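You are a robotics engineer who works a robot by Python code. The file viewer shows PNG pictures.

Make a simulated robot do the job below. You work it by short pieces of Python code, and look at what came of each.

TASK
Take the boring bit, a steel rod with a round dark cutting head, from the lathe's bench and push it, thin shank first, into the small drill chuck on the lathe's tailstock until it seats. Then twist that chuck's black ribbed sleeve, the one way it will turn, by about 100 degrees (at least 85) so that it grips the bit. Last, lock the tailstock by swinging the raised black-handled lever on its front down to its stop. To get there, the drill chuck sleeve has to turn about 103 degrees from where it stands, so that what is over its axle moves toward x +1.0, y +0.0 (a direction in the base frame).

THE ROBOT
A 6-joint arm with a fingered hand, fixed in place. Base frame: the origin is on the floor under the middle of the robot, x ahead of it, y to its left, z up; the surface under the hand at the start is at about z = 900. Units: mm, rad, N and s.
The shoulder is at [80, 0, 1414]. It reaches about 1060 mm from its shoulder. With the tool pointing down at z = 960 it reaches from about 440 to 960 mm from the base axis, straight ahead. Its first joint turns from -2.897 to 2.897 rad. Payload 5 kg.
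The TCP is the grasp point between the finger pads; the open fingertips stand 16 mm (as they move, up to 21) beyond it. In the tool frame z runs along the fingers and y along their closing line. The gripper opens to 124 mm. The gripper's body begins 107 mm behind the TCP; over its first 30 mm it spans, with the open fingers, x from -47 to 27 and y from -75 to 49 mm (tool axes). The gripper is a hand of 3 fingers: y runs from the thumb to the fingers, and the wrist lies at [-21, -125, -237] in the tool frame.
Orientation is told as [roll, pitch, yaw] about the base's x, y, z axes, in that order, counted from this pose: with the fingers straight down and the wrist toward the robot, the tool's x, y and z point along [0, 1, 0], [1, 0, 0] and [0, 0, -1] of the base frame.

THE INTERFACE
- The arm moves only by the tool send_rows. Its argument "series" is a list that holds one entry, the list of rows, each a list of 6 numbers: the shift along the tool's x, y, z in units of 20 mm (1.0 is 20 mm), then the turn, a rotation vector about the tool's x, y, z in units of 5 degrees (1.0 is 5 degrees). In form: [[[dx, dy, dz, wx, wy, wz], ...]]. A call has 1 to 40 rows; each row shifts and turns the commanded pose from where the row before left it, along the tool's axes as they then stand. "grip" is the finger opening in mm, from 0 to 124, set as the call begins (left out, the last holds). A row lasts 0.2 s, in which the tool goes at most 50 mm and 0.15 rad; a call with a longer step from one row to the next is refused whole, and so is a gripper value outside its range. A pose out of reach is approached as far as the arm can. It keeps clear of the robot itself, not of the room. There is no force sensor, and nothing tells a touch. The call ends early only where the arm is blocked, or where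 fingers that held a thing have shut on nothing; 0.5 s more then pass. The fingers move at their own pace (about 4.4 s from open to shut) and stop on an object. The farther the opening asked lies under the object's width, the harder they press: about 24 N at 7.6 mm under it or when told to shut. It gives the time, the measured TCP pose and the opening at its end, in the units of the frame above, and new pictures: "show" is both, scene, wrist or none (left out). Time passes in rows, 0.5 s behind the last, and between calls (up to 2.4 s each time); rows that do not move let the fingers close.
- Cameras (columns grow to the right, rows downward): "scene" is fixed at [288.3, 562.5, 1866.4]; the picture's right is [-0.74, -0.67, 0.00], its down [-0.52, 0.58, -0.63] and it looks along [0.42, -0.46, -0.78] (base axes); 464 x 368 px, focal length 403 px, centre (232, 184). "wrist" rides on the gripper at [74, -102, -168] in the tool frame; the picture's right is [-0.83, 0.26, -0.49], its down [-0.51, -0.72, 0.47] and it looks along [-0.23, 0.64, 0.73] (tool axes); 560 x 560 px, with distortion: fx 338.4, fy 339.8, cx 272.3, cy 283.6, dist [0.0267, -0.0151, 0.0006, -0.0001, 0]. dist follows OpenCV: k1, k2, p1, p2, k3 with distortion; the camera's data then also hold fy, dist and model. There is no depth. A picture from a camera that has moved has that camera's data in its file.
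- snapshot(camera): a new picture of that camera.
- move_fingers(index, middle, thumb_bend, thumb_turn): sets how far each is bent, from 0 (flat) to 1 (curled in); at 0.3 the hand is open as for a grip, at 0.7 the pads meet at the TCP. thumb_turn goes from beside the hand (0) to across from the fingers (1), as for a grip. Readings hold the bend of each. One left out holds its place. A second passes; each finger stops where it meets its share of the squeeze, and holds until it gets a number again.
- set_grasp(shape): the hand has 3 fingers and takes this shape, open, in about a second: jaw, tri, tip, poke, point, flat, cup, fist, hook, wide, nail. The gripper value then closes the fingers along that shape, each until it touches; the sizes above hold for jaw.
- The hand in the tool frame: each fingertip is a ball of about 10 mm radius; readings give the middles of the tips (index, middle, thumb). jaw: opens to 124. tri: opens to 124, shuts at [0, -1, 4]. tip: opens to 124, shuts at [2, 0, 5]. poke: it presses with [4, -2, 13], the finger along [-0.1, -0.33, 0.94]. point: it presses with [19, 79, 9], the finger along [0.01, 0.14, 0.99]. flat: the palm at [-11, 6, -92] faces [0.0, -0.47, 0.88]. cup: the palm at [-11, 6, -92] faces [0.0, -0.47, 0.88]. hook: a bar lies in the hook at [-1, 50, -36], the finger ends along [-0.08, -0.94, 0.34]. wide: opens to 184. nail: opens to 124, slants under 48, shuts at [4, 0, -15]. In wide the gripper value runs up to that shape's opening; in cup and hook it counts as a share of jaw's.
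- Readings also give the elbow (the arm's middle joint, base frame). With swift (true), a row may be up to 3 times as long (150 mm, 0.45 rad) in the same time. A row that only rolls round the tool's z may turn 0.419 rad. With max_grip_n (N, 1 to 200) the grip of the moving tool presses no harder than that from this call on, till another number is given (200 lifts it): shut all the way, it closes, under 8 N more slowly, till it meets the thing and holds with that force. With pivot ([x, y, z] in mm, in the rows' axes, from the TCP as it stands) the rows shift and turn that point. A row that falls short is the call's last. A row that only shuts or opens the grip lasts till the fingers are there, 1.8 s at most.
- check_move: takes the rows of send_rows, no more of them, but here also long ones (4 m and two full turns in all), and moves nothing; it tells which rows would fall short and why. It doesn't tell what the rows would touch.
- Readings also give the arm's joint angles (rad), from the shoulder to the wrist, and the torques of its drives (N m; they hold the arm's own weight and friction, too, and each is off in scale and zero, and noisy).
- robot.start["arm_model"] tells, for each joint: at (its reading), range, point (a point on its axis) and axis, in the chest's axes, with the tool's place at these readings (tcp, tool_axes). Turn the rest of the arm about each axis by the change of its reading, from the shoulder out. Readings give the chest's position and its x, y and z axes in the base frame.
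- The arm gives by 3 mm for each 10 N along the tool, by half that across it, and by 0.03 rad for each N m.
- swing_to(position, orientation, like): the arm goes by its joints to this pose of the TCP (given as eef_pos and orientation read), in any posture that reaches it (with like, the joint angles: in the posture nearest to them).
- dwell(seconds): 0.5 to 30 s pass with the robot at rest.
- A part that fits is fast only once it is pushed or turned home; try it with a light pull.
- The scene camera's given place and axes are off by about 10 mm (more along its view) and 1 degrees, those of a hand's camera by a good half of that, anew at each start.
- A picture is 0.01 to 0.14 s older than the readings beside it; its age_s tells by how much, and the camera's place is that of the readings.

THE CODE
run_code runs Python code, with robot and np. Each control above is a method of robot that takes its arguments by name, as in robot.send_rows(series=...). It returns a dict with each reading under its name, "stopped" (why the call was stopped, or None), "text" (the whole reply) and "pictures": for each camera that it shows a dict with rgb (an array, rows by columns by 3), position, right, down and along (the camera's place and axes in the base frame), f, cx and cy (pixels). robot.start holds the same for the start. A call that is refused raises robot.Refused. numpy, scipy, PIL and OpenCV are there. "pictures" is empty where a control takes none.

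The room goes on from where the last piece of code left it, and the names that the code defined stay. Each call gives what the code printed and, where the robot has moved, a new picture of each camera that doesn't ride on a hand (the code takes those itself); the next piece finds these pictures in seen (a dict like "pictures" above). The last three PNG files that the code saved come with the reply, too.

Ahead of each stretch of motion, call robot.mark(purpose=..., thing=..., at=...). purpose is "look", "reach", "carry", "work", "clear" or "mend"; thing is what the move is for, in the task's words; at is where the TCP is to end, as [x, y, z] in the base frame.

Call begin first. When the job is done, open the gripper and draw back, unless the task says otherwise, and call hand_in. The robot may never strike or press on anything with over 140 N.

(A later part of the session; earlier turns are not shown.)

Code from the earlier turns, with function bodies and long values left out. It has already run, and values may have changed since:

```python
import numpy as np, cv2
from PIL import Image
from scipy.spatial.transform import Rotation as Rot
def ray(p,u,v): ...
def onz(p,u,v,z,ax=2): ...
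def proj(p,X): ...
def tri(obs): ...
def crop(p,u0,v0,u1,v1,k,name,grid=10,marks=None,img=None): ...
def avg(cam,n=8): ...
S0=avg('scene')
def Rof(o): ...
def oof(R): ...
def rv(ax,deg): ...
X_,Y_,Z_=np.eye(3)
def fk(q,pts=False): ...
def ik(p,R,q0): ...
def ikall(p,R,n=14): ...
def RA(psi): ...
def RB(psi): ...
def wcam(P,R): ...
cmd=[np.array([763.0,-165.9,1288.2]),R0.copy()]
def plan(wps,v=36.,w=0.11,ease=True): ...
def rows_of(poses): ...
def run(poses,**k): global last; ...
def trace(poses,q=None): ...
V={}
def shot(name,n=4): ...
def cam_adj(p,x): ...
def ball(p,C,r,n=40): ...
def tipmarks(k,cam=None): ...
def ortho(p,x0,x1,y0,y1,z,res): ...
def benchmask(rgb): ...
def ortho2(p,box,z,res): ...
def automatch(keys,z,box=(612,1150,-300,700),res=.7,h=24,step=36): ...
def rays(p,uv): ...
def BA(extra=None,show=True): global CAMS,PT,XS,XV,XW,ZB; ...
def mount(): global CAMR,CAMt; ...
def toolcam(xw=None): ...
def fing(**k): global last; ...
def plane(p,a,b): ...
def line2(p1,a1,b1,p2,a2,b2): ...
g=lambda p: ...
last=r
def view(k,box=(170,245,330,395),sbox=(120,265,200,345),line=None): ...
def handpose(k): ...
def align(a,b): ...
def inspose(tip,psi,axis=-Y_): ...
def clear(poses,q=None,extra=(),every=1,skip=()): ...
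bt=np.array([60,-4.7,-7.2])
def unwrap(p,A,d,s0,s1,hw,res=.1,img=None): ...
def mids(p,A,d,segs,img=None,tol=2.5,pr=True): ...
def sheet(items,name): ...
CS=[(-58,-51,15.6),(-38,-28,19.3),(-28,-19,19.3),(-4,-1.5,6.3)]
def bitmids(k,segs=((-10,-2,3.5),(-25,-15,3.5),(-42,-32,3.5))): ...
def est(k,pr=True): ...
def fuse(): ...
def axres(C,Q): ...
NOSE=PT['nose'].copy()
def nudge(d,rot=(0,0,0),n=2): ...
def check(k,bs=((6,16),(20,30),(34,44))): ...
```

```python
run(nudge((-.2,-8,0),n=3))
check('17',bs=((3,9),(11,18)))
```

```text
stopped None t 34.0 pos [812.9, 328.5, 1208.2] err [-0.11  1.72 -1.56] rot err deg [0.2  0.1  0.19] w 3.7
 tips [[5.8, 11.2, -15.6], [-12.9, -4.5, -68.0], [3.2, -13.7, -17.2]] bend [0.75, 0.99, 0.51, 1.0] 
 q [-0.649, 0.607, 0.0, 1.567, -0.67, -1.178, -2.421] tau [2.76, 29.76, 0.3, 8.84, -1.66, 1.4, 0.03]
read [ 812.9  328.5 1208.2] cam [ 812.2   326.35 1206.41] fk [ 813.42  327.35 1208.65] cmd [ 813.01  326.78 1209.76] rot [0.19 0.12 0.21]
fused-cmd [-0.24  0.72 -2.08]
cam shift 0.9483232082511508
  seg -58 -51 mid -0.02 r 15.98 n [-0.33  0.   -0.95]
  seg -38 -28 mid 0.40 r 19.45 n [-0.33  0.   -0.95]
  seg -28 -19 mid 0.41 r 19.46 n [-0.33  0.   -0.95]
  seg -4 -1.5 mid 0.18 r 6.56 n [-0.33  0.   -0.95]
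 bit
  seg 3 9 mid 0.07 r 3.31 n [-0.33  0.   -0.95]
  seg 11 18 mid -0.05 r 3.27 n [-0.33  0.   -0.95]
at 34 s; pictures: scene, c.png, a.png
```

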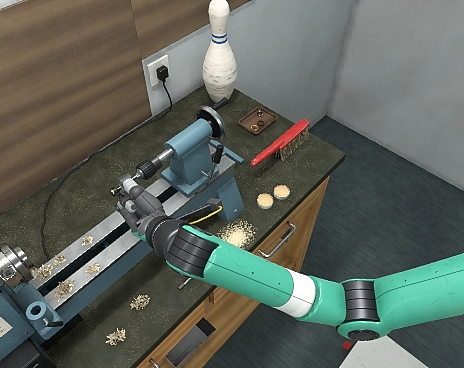

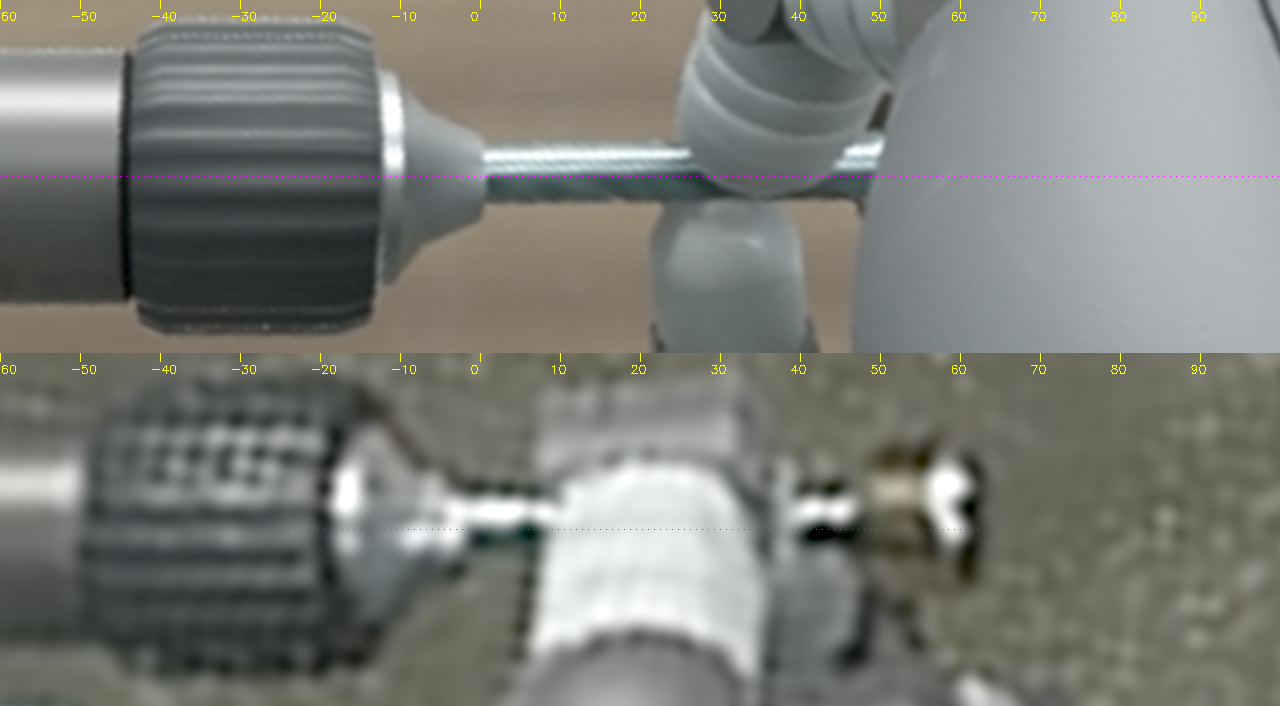

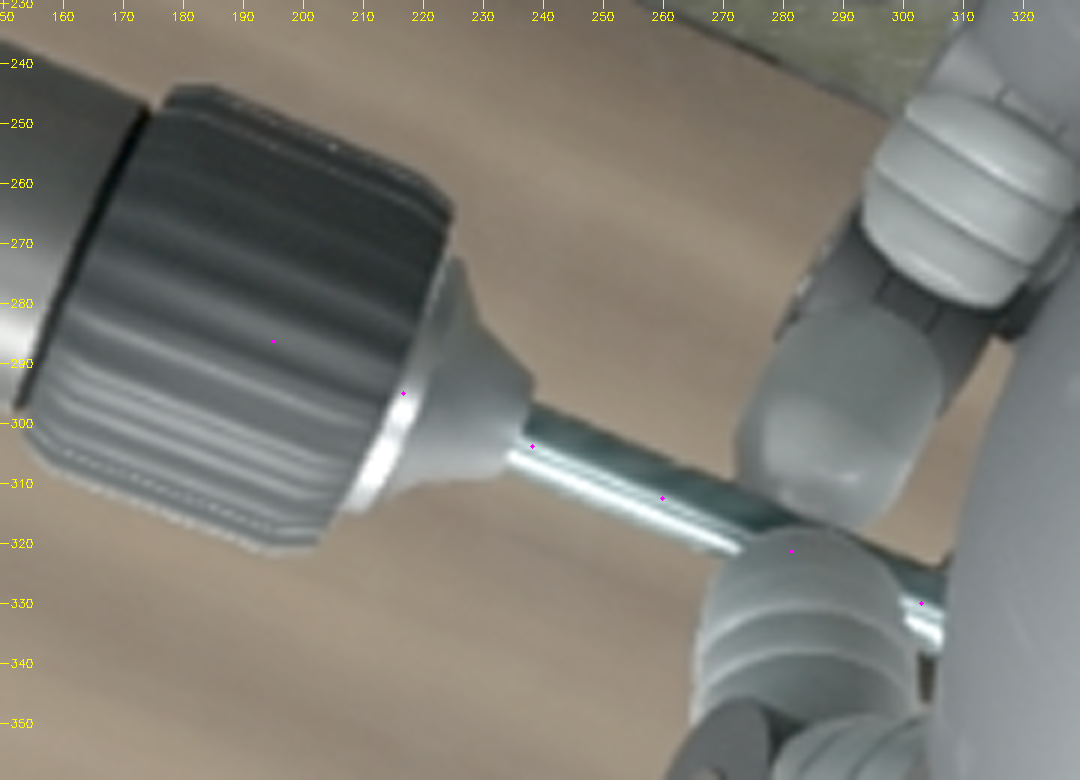

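```python
run(nudge((-.2,0,-.6),n=3),grip=0,max_grip_n=16)
check('18',bs=((3,9),(11,18)))
```

```text
stopped None t 34.8 pos [813.7, 328.2, 1207.6] err [ 0.89  1.42 -1.56] rot err deg [0.23 0.12 0.2 ] w 1.4
 tips [[6.1, 8.8, -14.3], [-13.5, -3.3, -69.6], [3.1, -11.6, -17.0]] bend [0.75, 1.0, 0.52, 1.0] 
 q [-0.649, 0.607, 0.0, 1.567, -0.672, -1.176, -2.417] tau [3.21, 30.82, 0.14, 8.26, -1.63, 1.38, 0.0]
read [ 813.7  328.2 1207.6] cam [ 812.19  326.05 1206.96] fk [ 813.54  327.1  1209.27] cmd [ 812.81  326.78 1209.16] rot [0.26 0.08 0.17]
fused-cmd [ 0.33  0.44 -1.42]
cam shift -0.2630680913360779
  seg -58 -51 mid -0.02 r 15.97 n [-0.32  0.   -0.95]
  seg -38 -28 mid 0.36 r 19.46 n [-0.32  0.   -0.95]
  seg -28 -19 mid 0.36 r 19.44 n [-0.32  0.   -0.95]
  seg -4 -1.5 mid 0.05 r 6.47 n [-0.32  0.   -0.95]
 bit
  seg 3 9 mid 0.36 r 3.26 n [-0.32  0.   -0.95]
  seg 11 18 mid 0.45 r 3.31 n [-0.32  0.   -0.95]
at 35 s; pictures: scene, c.png, a.png
```

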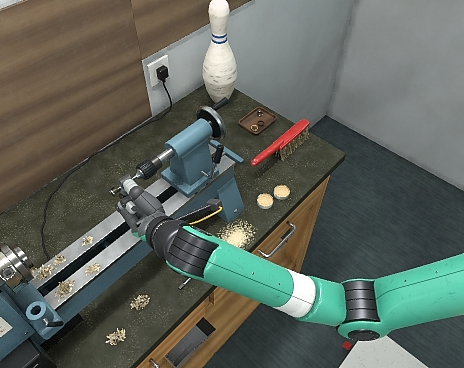

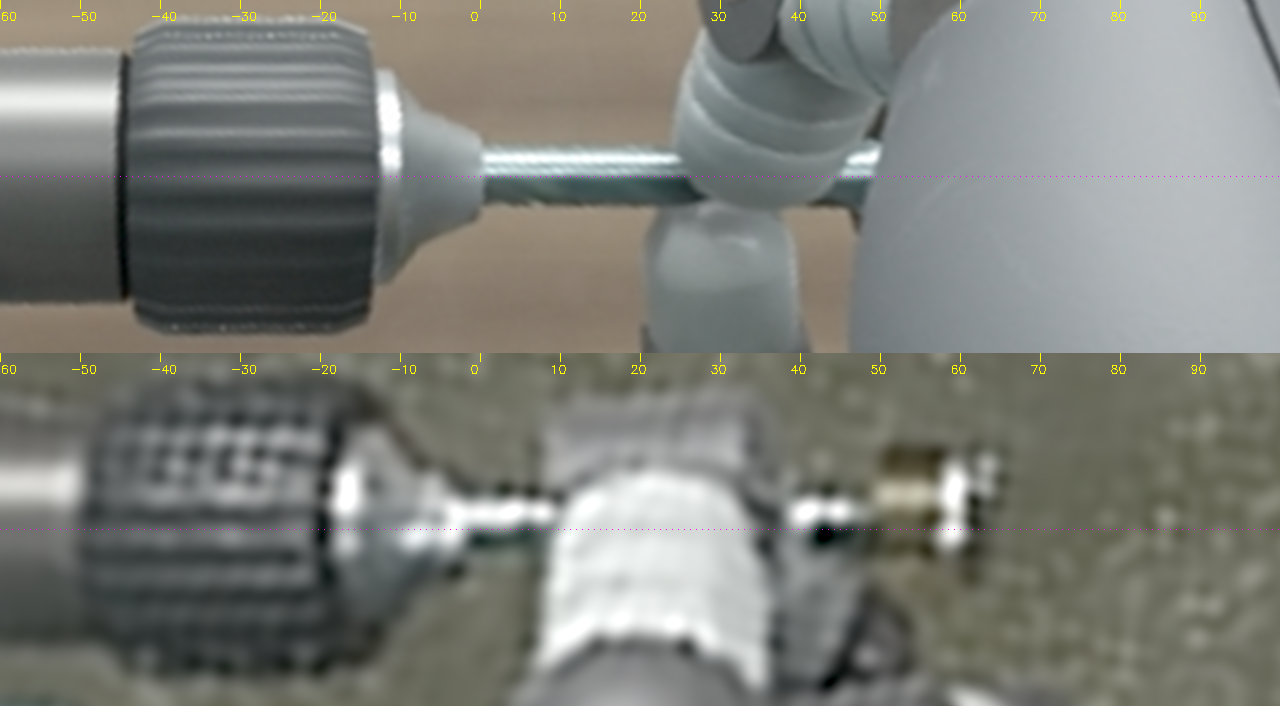

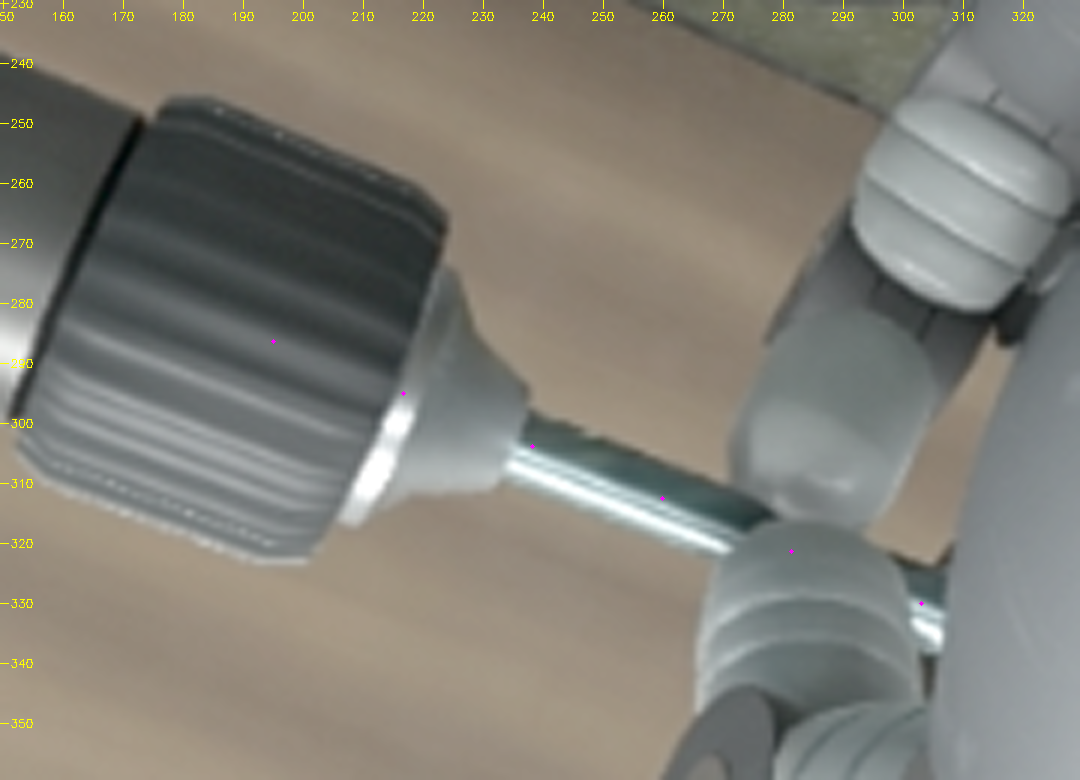

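```python
run(nudge((0,-5,0),n=3))
check('19',bs=((3,9),(10,15)))
def heads(keys,name='d.png',s0=-20,s1=90):
    sheet([unwrap(CAMS['s'],NOSE,Y_,s0,s1,13,.1,img=V[k]['s']['rgb']) for k in keys],name)
heads(['16','17','18','19'])
```

```text
stopped None t 35.7 pos [814.0, 325.4, 1207.5] err [ 1.19  3.62 -1.66] rot err deg [0.31 0.09 0.21] w 1.1
 tips [[6.1, 8.8, -14.3], [-13.3, -3.1, -71.2], [2.4, -11.4, -17.0]] bend [0.75, 1.0, 0.52, 1.0] 
 q [-0.648, 0.602, 0.0, 1.573, -0.668, -1.175, -2.421] tau [7.7, 29.41, -0.22, 9.14, -2.64, 0.47, 0.17]
read [ 814.   325.4 1207.5] cam [ 812.39  326.27 1206.31] fk [ 812.56  326.4  1208.15] cmd [ 812.81  321.78 1209.16] rot [0.31 0.08 0.25]
fused-cmd [ 0.32  4.14 -1.93]
cam shift -0.46726789122304524
  seg -58 -51 mid -0.02 r 15.97 n [-0.32  0.   -0.95]
  seg -38 -28 mid 0.36 r 19.45 n [-0.32  0.   -0.95]
  seg -28 -19 mid 0.37 r 19.45 n [-0.32  0.   -0.95]
  seg -4 -1.5 mid 0.13 r 6.52 n [-0.32  0.   -0.95]
 bit
  seg 3 9 mid 0.68 r 3.32 n [-0.32  0.   -0.95]
  seg 10 15 mid 0.78 r 3.33 n [-0.32  0.   -0.95]
at 36 s; pictures: scene, c.png, a.png, d.png
```

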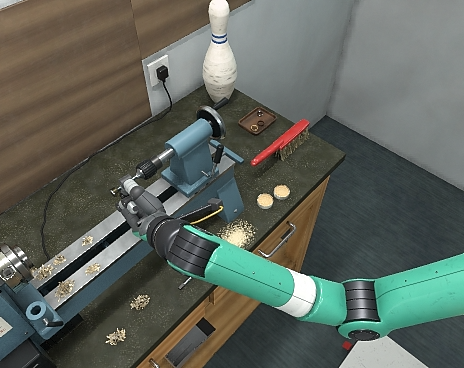

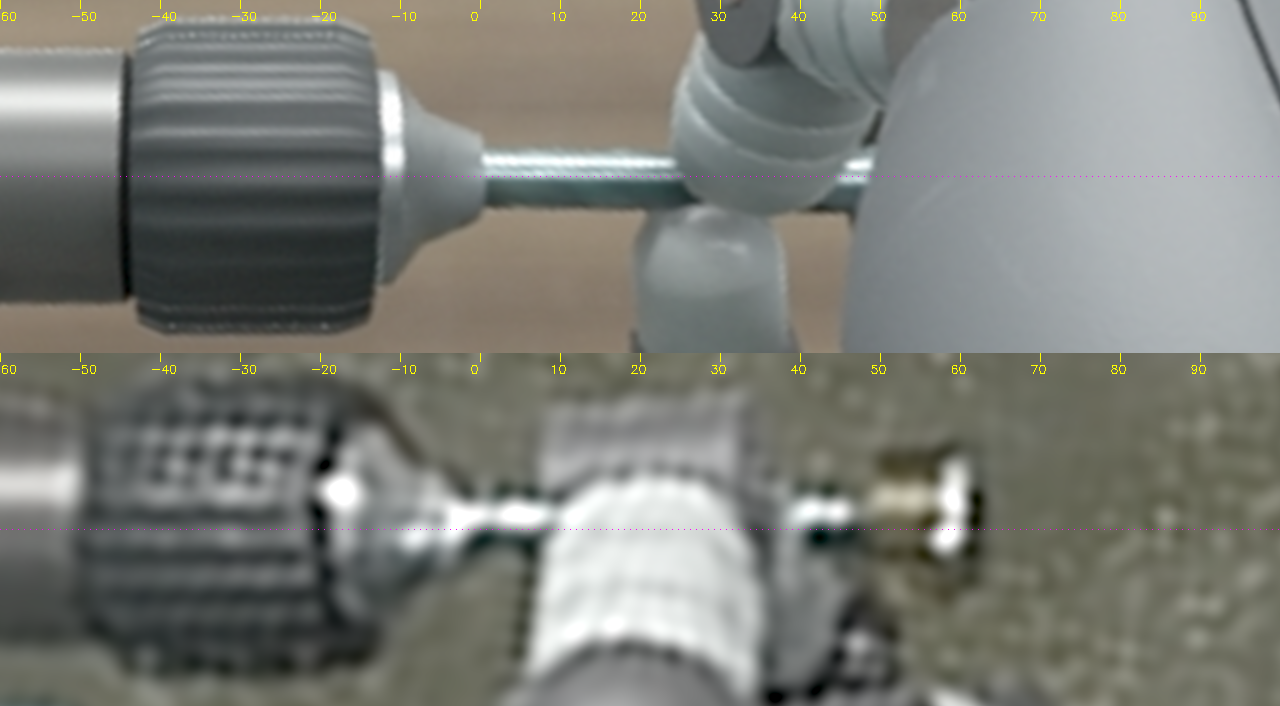

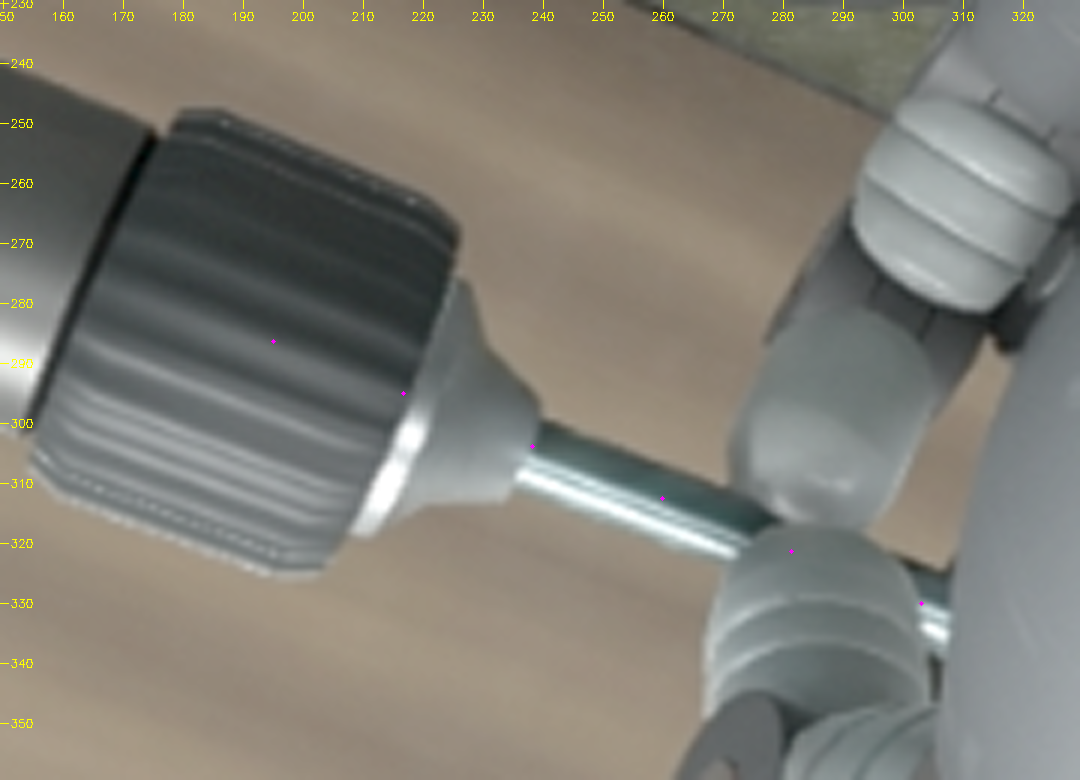

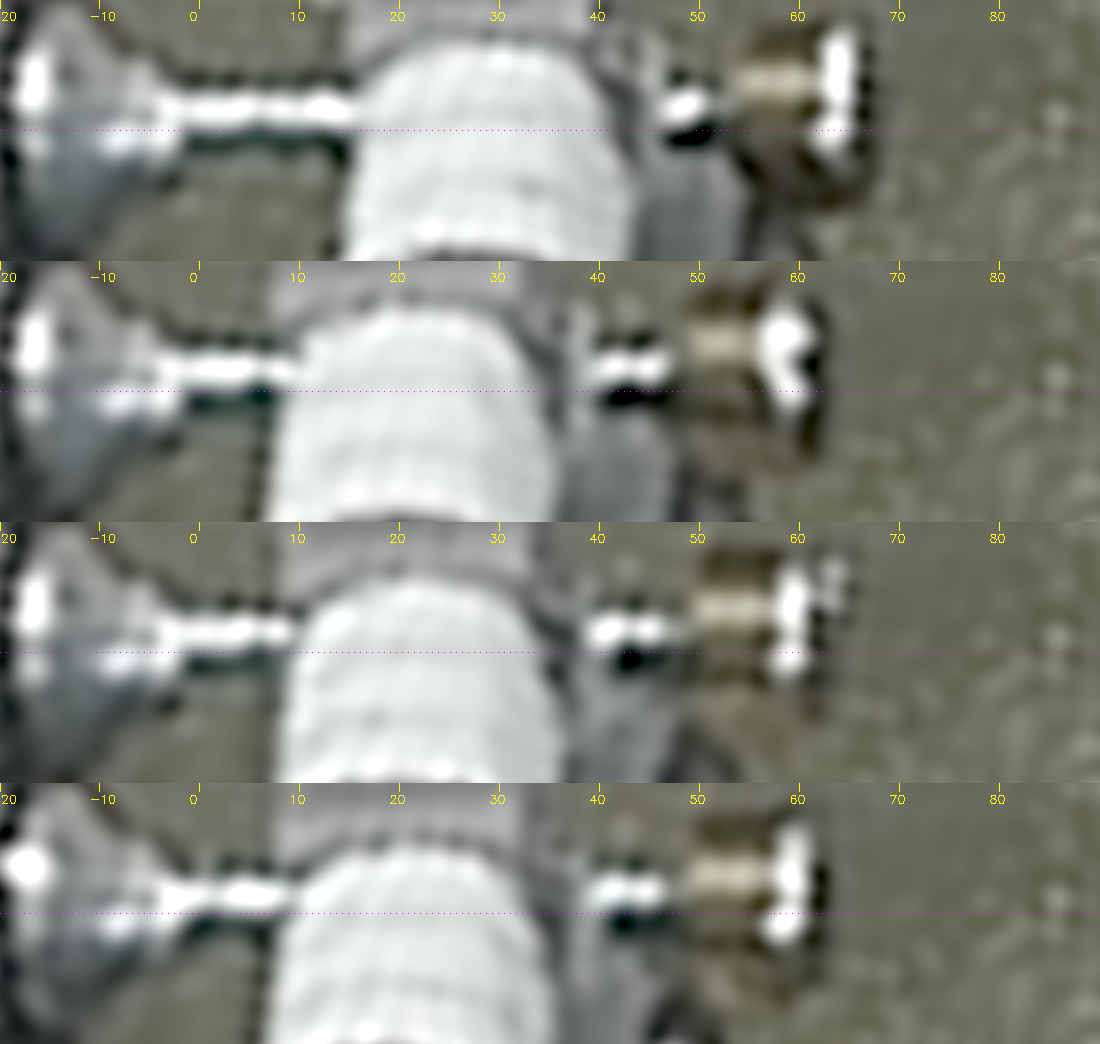

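```python
A=V['18']['s']['rgb'].astype(float);B=V['19']['s']['rgb'].astype(float)
crop(S0,100,90,250,215,7,'a.png',img=np.clip(128+3*(B-A),0,255).astype(np.uint8))
crop(S0,100,90,250,215,7,'b.png',img=np.clip(128+3*(A-S0['rgb']),0,255).astype(np.uint8))
Image.fromarray(np.hstack([V['18']['w']['rgb'],V['19']['w']['rgb']])).save('c.png')
def shiftest(A,B,box):
    u0,v0,u1,v1=box;a=cv2.GaussianBlur(A.astype(np.float32).mean(2),(0,0),1.2);b=cv2.GaussianBlur(B.astype(np.float32).mean(2),(0,0),1.2)
    gy,gx=np.gradient((a+b)/2);sl=(slice(v0,v1),slice(u0,u1));d=proj(CAMS['s'],[800,149,1205])[0]-proj(CAMS['s'],[800,150,1205])[0]
    gg=(gx*d[0]+gy*d[1])[sl].ravel();return -(gg@(b-a)[sl].ravel())/(gg@gg)
for k in ('16','17','18','19'): print(k,shiftest(S0['rgb'],V[k]['s']['rgb'],(160,95,232,160)))
```

```text
16 0.02942110674733552
17 0.05218289202885549
18 0.11737375114328077
19 0.48652751408581363
at 36 s; pictures: a.png, b.png, c.png
```

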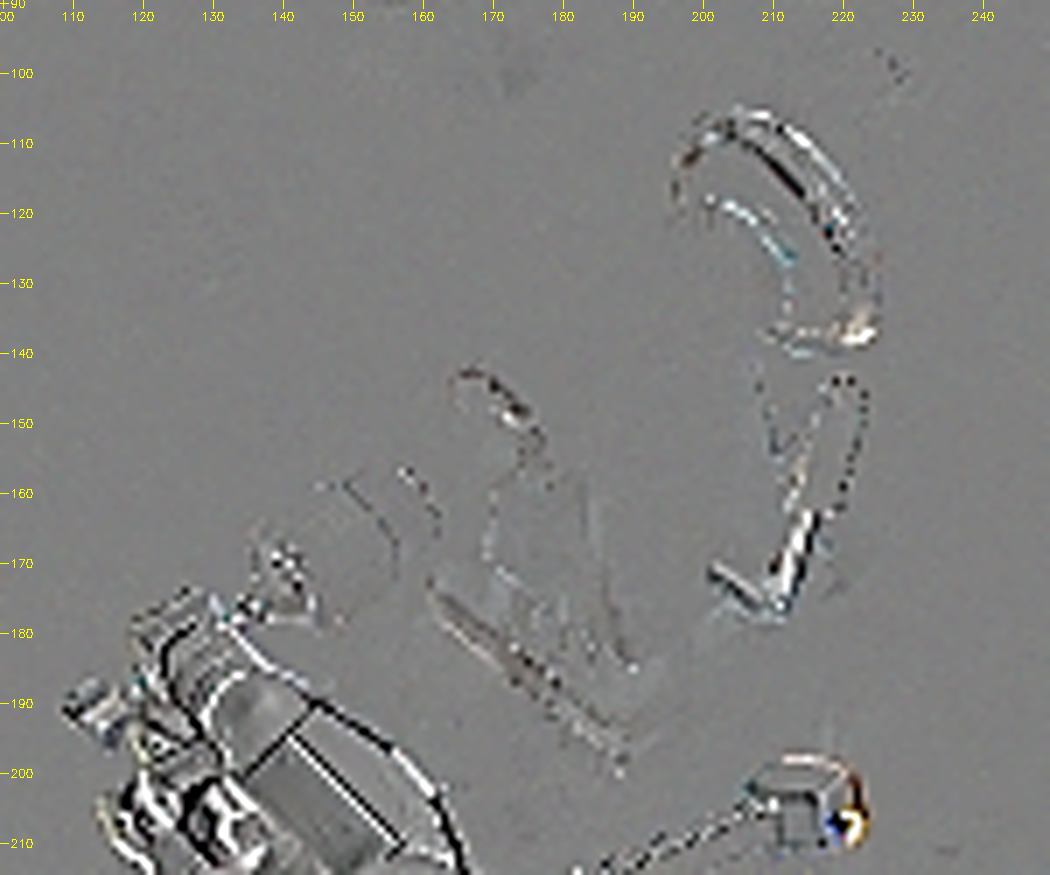

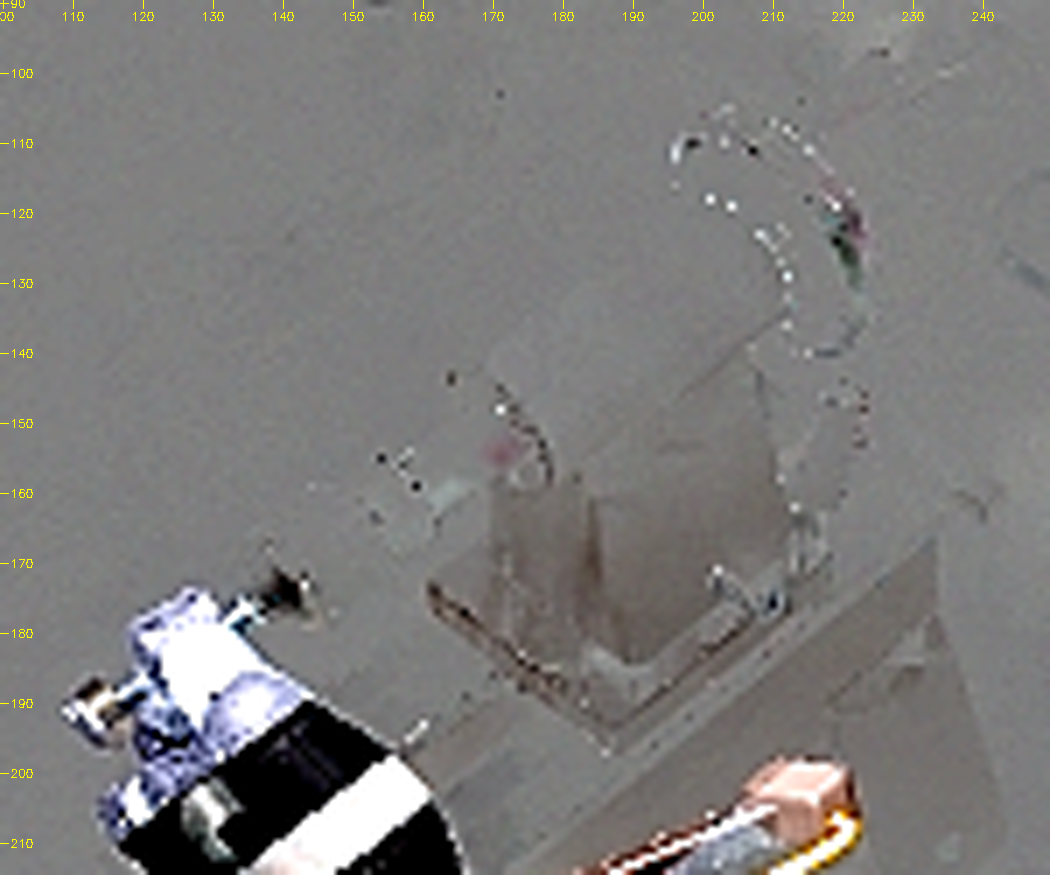

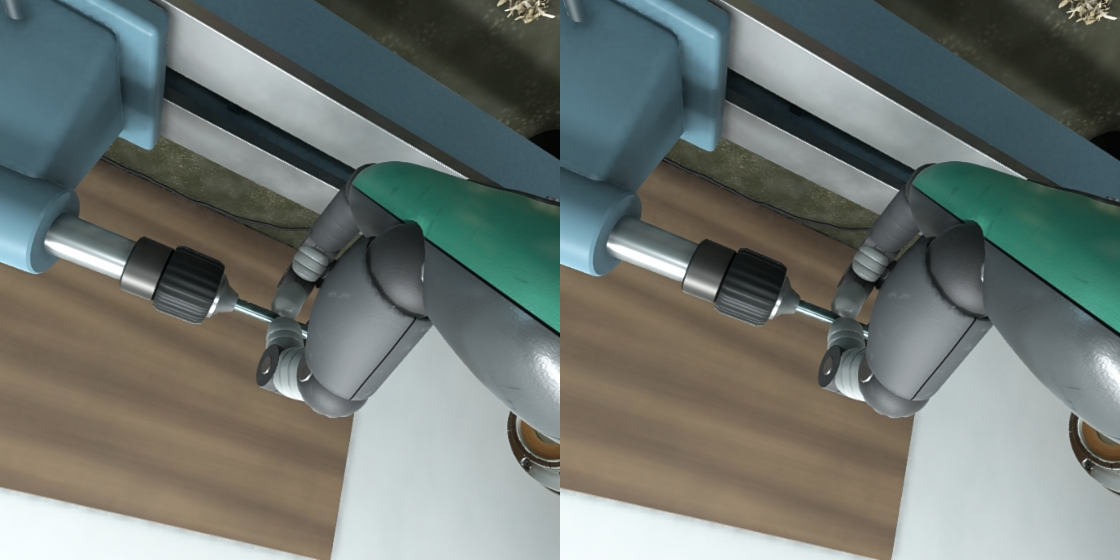

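```python
run(nudge((0,-5,.5),n=2))
check('20',bs=((3,9),(10,15)))
heads(['17','19','20']);print(shiftest(S0['rgb'],V['20']['s']['rgb'],(160,95,232,160)))
```

```text
stopped None t 36.3 pos [812.5, 322.5, 1207.2] err [-0.31  5.72 -2.46] rot err deg [0.29 0.08 0.2 ] w 1.1
 tips [[6.1, 8.8, -14.3], [-13.3, -3.1, -71.2], [2.4, -11.4, -17.0]] bend [0.75, 1.0, 0.52, 1.0] 
 q [-0.642, 0.597, 0.0, 1.581, -0.663, -1.176, -2.426] tau [7.32, 29.39, -0.17, 9.01, -2.65, 0.75, 0.14]
read [ 812.5  322.5 1207.2] cam [ 812.14  321.08 1206.37] fk [ 812.87  321.83 1207.53] cmd [ 812.81  316.78 1209.66] rot [0.32 0.06 0.22]
fused-cmd [-0.35  5.08 -2.67]
cam shift 0.14899346583456996
  seg -58 -51 mid -0.03 r 15.99 n [-0.32  0.   -0.95]
  seg -38 -28 mid 0.35 r 19.51 n [-0.32  0.   -0.95]
  seg -28 -19 mid 0.35 r 19.44 n [-0.32  0.   -0.95]
  seg -4 -1.5 mid 0.17 r 5.39 n [-0.32  0.   -0.95]
 bit
  seg 3 9 mid 0.60 r 3.30 n [-0.32  0.   -0.95]
  seg 10 15 mid 0.67 r 3.33 n [-0.32  0.   -0.95]
3.0842475530267253
at 36 s; pictures: scene, c.png, a.png, d.png
```

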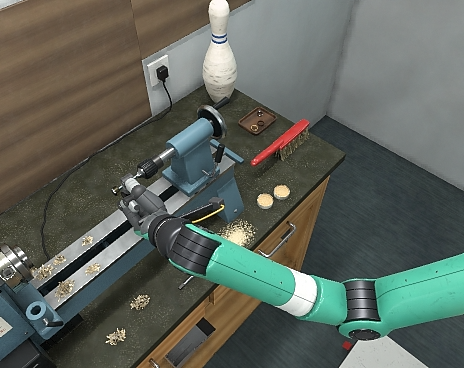

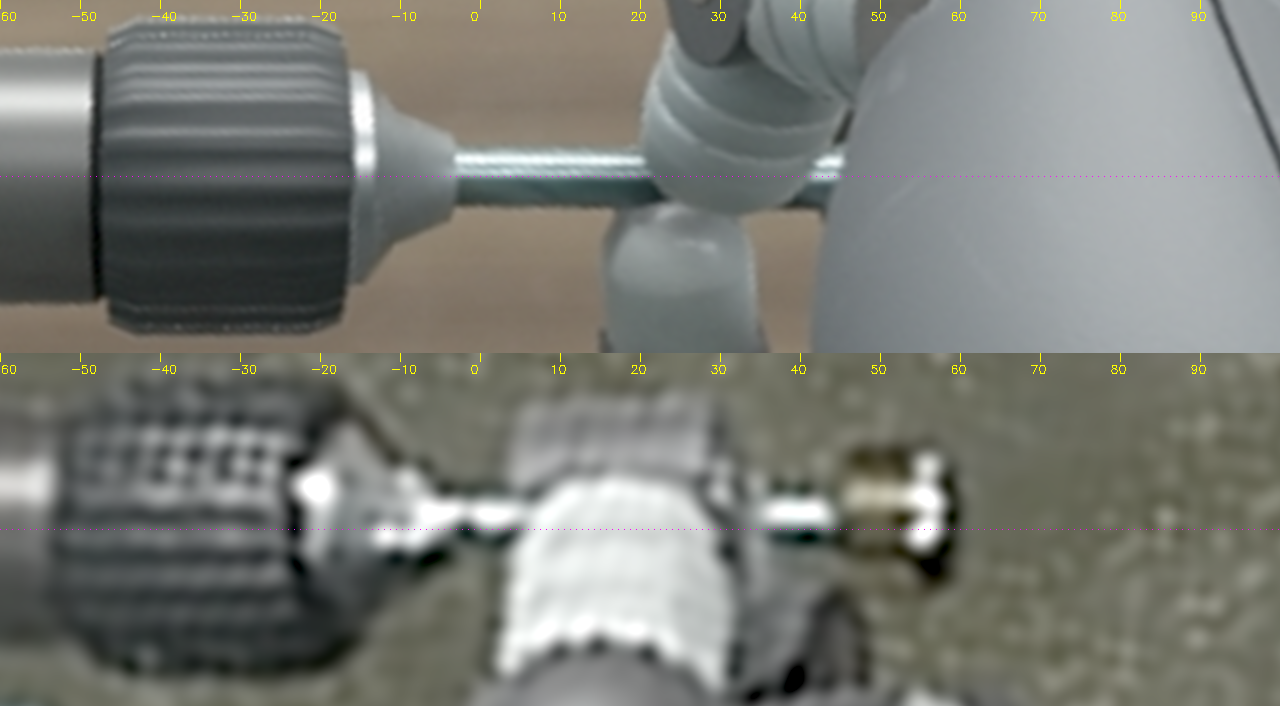

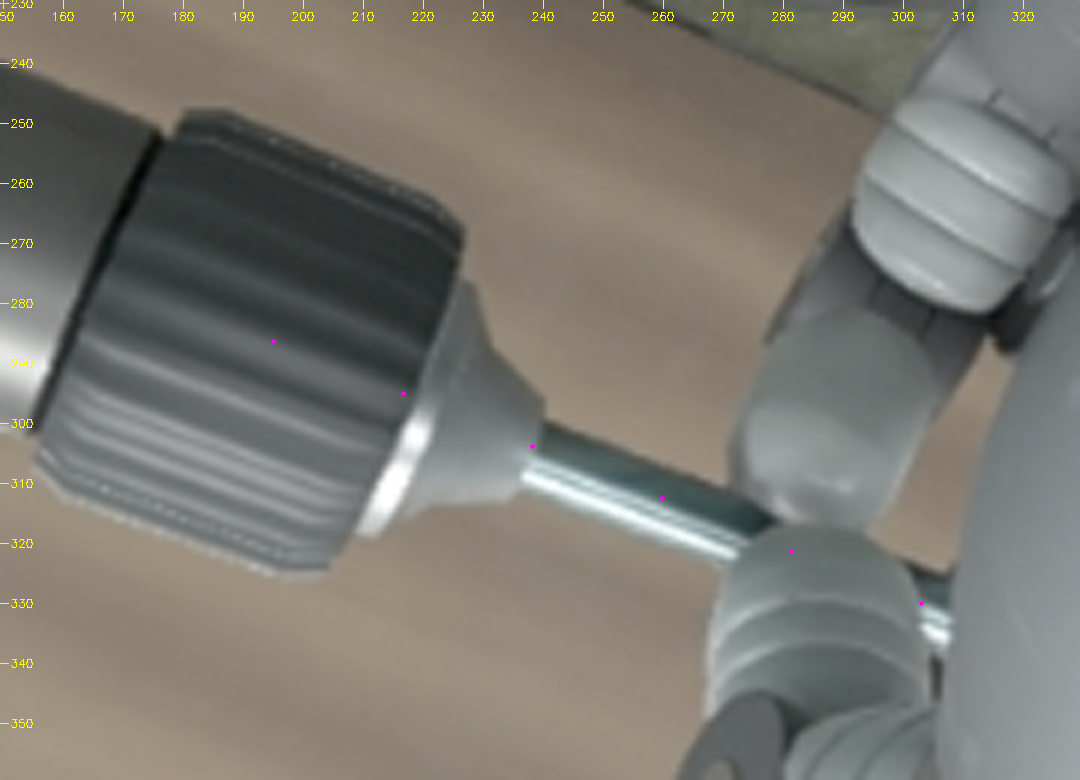

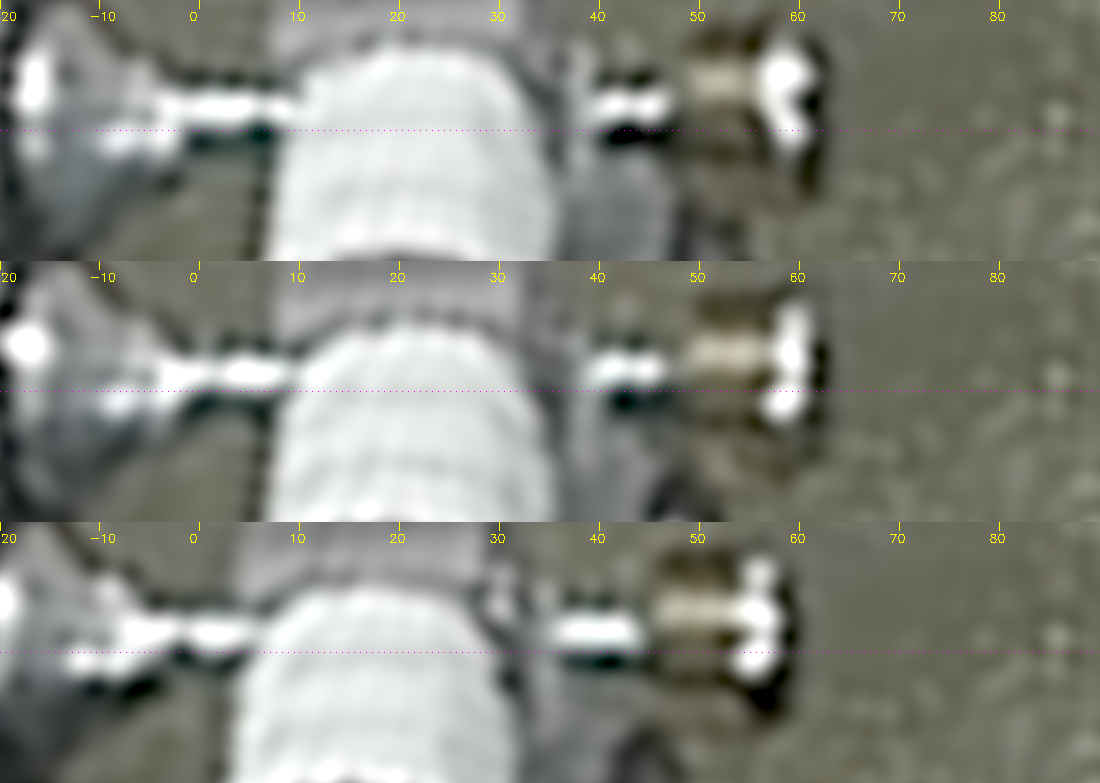

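```python
run(nudge((0,7,0),n=3))
check('21',bs=((0,6),(7,12)))
heads(['19','20','21']);print(shiftest(V['20']['s']['rgb'],V['21']['s']['rgb'],(160,95,232,160)))
```

```text
stopped None t 37.2 pos [813.0, 324.7, 1207.8] err [ 0.19  0.92 -1.86] rot err deg [0.21 0.17 0.02] w 1.1
 tips [[7.1, 8.2, -14.8], [-13.3, -3.1, -71.2], [3.7, -11.5, -16.9]] bend [0.75, 1.0, 0.52, 1.0] 
 q [-0.646, 0.604, 0.0, 1.573, -0.668, -1.178, -2.423] tau [0.67, 31.65, 0.55, 8.83, -0.86, 2.23, -0.17]
read [ 813.   324.7 1207.8] cam [ 811.86  323.14 1206.18] fk [ 813.36  324.83 1209.13] cmd [ 812.81  323.78 1209.66] rot [0.22 0.12 0.08]
fused-cmd [-0.13  0.4  -2.13]
cam shift 0.38472554412522797
  seg -58 -51 mid -0.01 r 15.98 n [-0.32  0.   -0.95]
  seg -38 -28 mid 0.35 r 19.51 n [-0.32  0.   -0.95]
  seg -28 -19 mid 0.37 r 19.44 n [-0.32  0.   -0.95]
  seg -4 -1.5 mid 0.11 r 5.46 n [-0.32  0.   -0.95]
 bit
  seg 0 6 mid 0.18 r 3.29 n [-0.32  0.   -0.95]
  seg 7 12 mid 0.14 r 3.27 n [-0.32  0.   -0.95]
0.21847608599656856
at 37 s; pictures: scene, c.png, a.png, d.png
```

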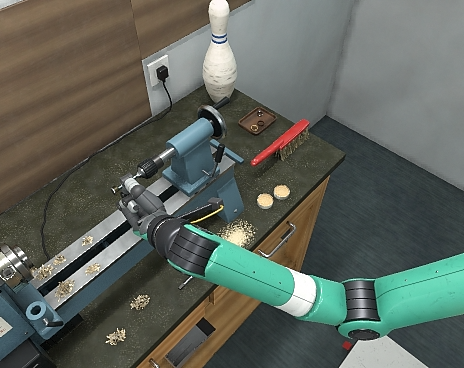

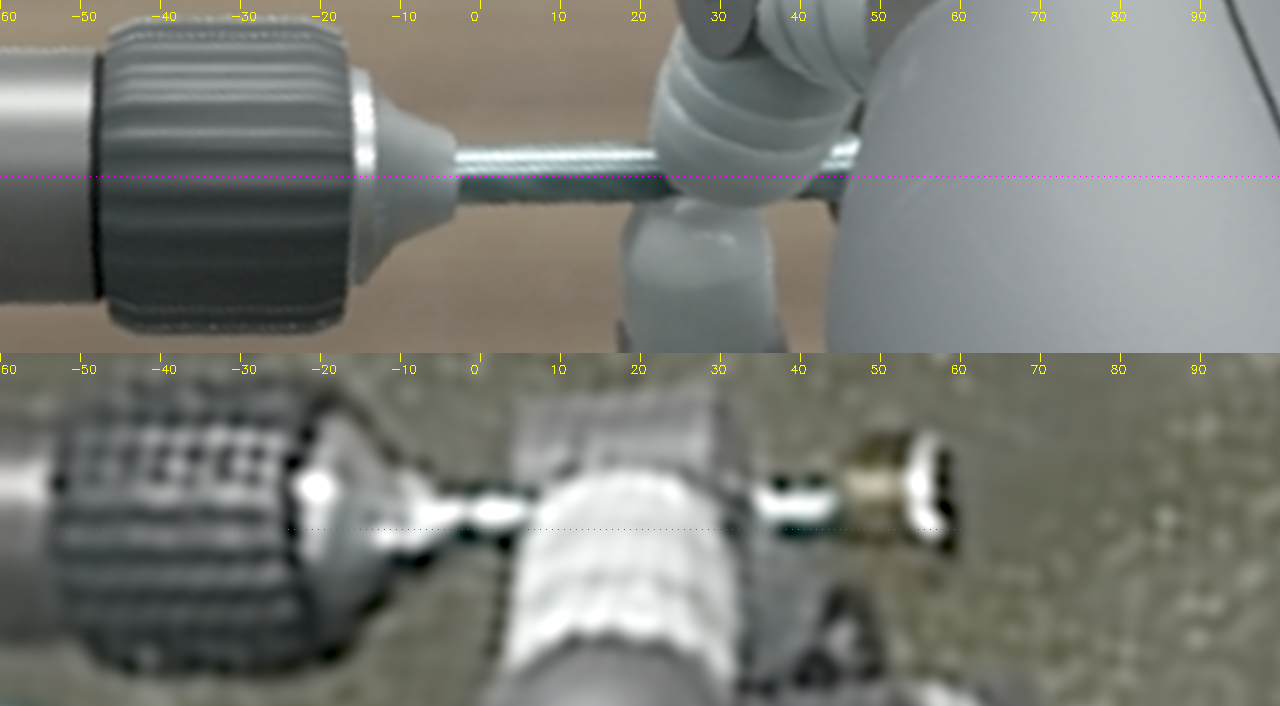

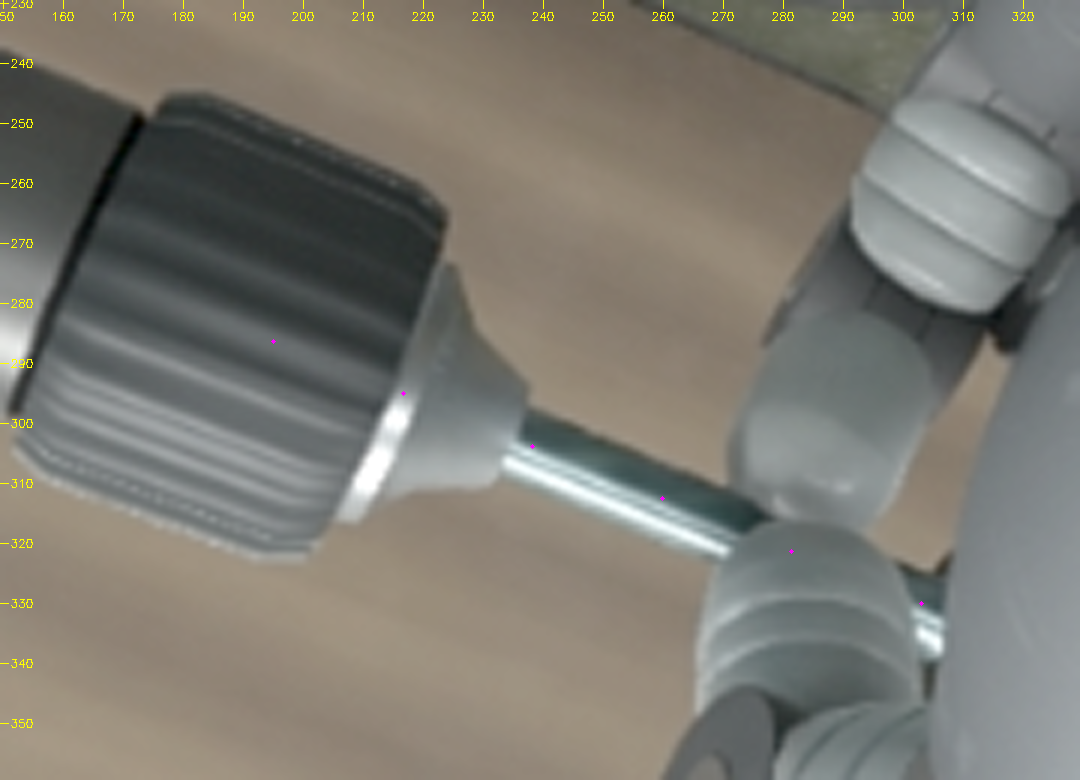

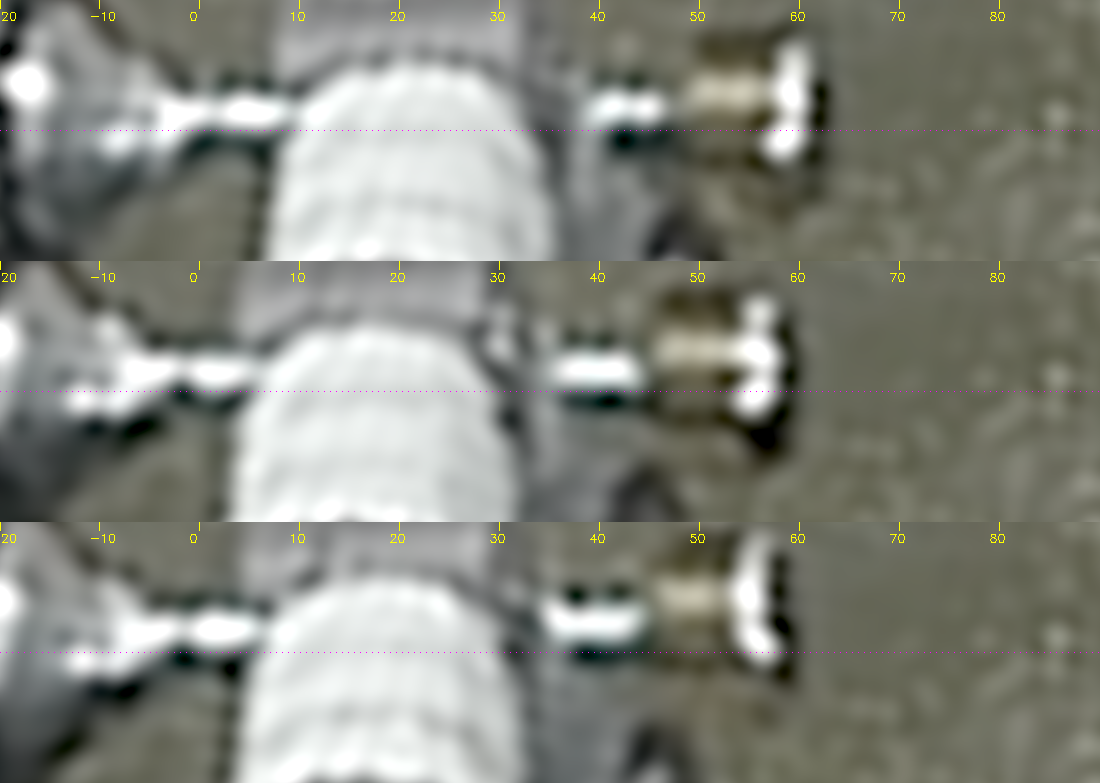

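```python
run(nudge((-.4,2.5,-.4),n=1))
check('22',bs=((0,6),(7,12)))
heads(['20','21','22']);print(shiftest(V['20']['s']['rgb'],V['22']['s']['rgb'],(160,95,232,160)))
```

```text
stopped None t 37.9 pos [813.3, 325.0, 1209.1] err [ 0.89 -1.28 -0.16] rot err deg [0.21 0.17 0.14] w 1.0
 tips [[7.1, 8.2, -14.8], [-13.3, -3.1, -71.2], [3.7, -11.5, -16.9]] bend [0.75, 1.0, 0.52, 1.0] 
 q [-0.648, 0.606, 0.0, 1.571, -0.67, -1.176, -2.421] tau [0.26, 31.14, 0.18, 7.99, -1.12, 1.77, 0.02]
read [ 813.3  325.  1209.1] cam [ 812.15  325.15 1206.04] fk [ 813.35  326.51 1210.34] cmd [ 812.41  326.28 1209.26] rot [0.24 0.08 0.2 ]
fused-cmd [ 0.5  -0.9  -0.95]
cam shift -0.5024288403032617
  seg -58 -51 mid 0.05 r 15.93 n [-0.32  0.   -0.95]
  seg -38 -28 mid 0.39 r 19.49 n [-0.32  0.   -0.95]
  seg -28 -19 mid 0.40 r 19.42 n [-0.32  0.   -0.95]
  seg -4 -1.5 mid 0.09 r 4.45 n [-0.32  0.   -0.95]
 bit
  seg 0 6 mid 0.13 r 3.28 n [-0.32  0.   -0.95]
  seg 7 12 mid 0.05 r 3.29 n [-0.32  0.   -0.95]
0.1894680349297984
at 38 s; pictures: scene, c.png, a.png, d.png
```

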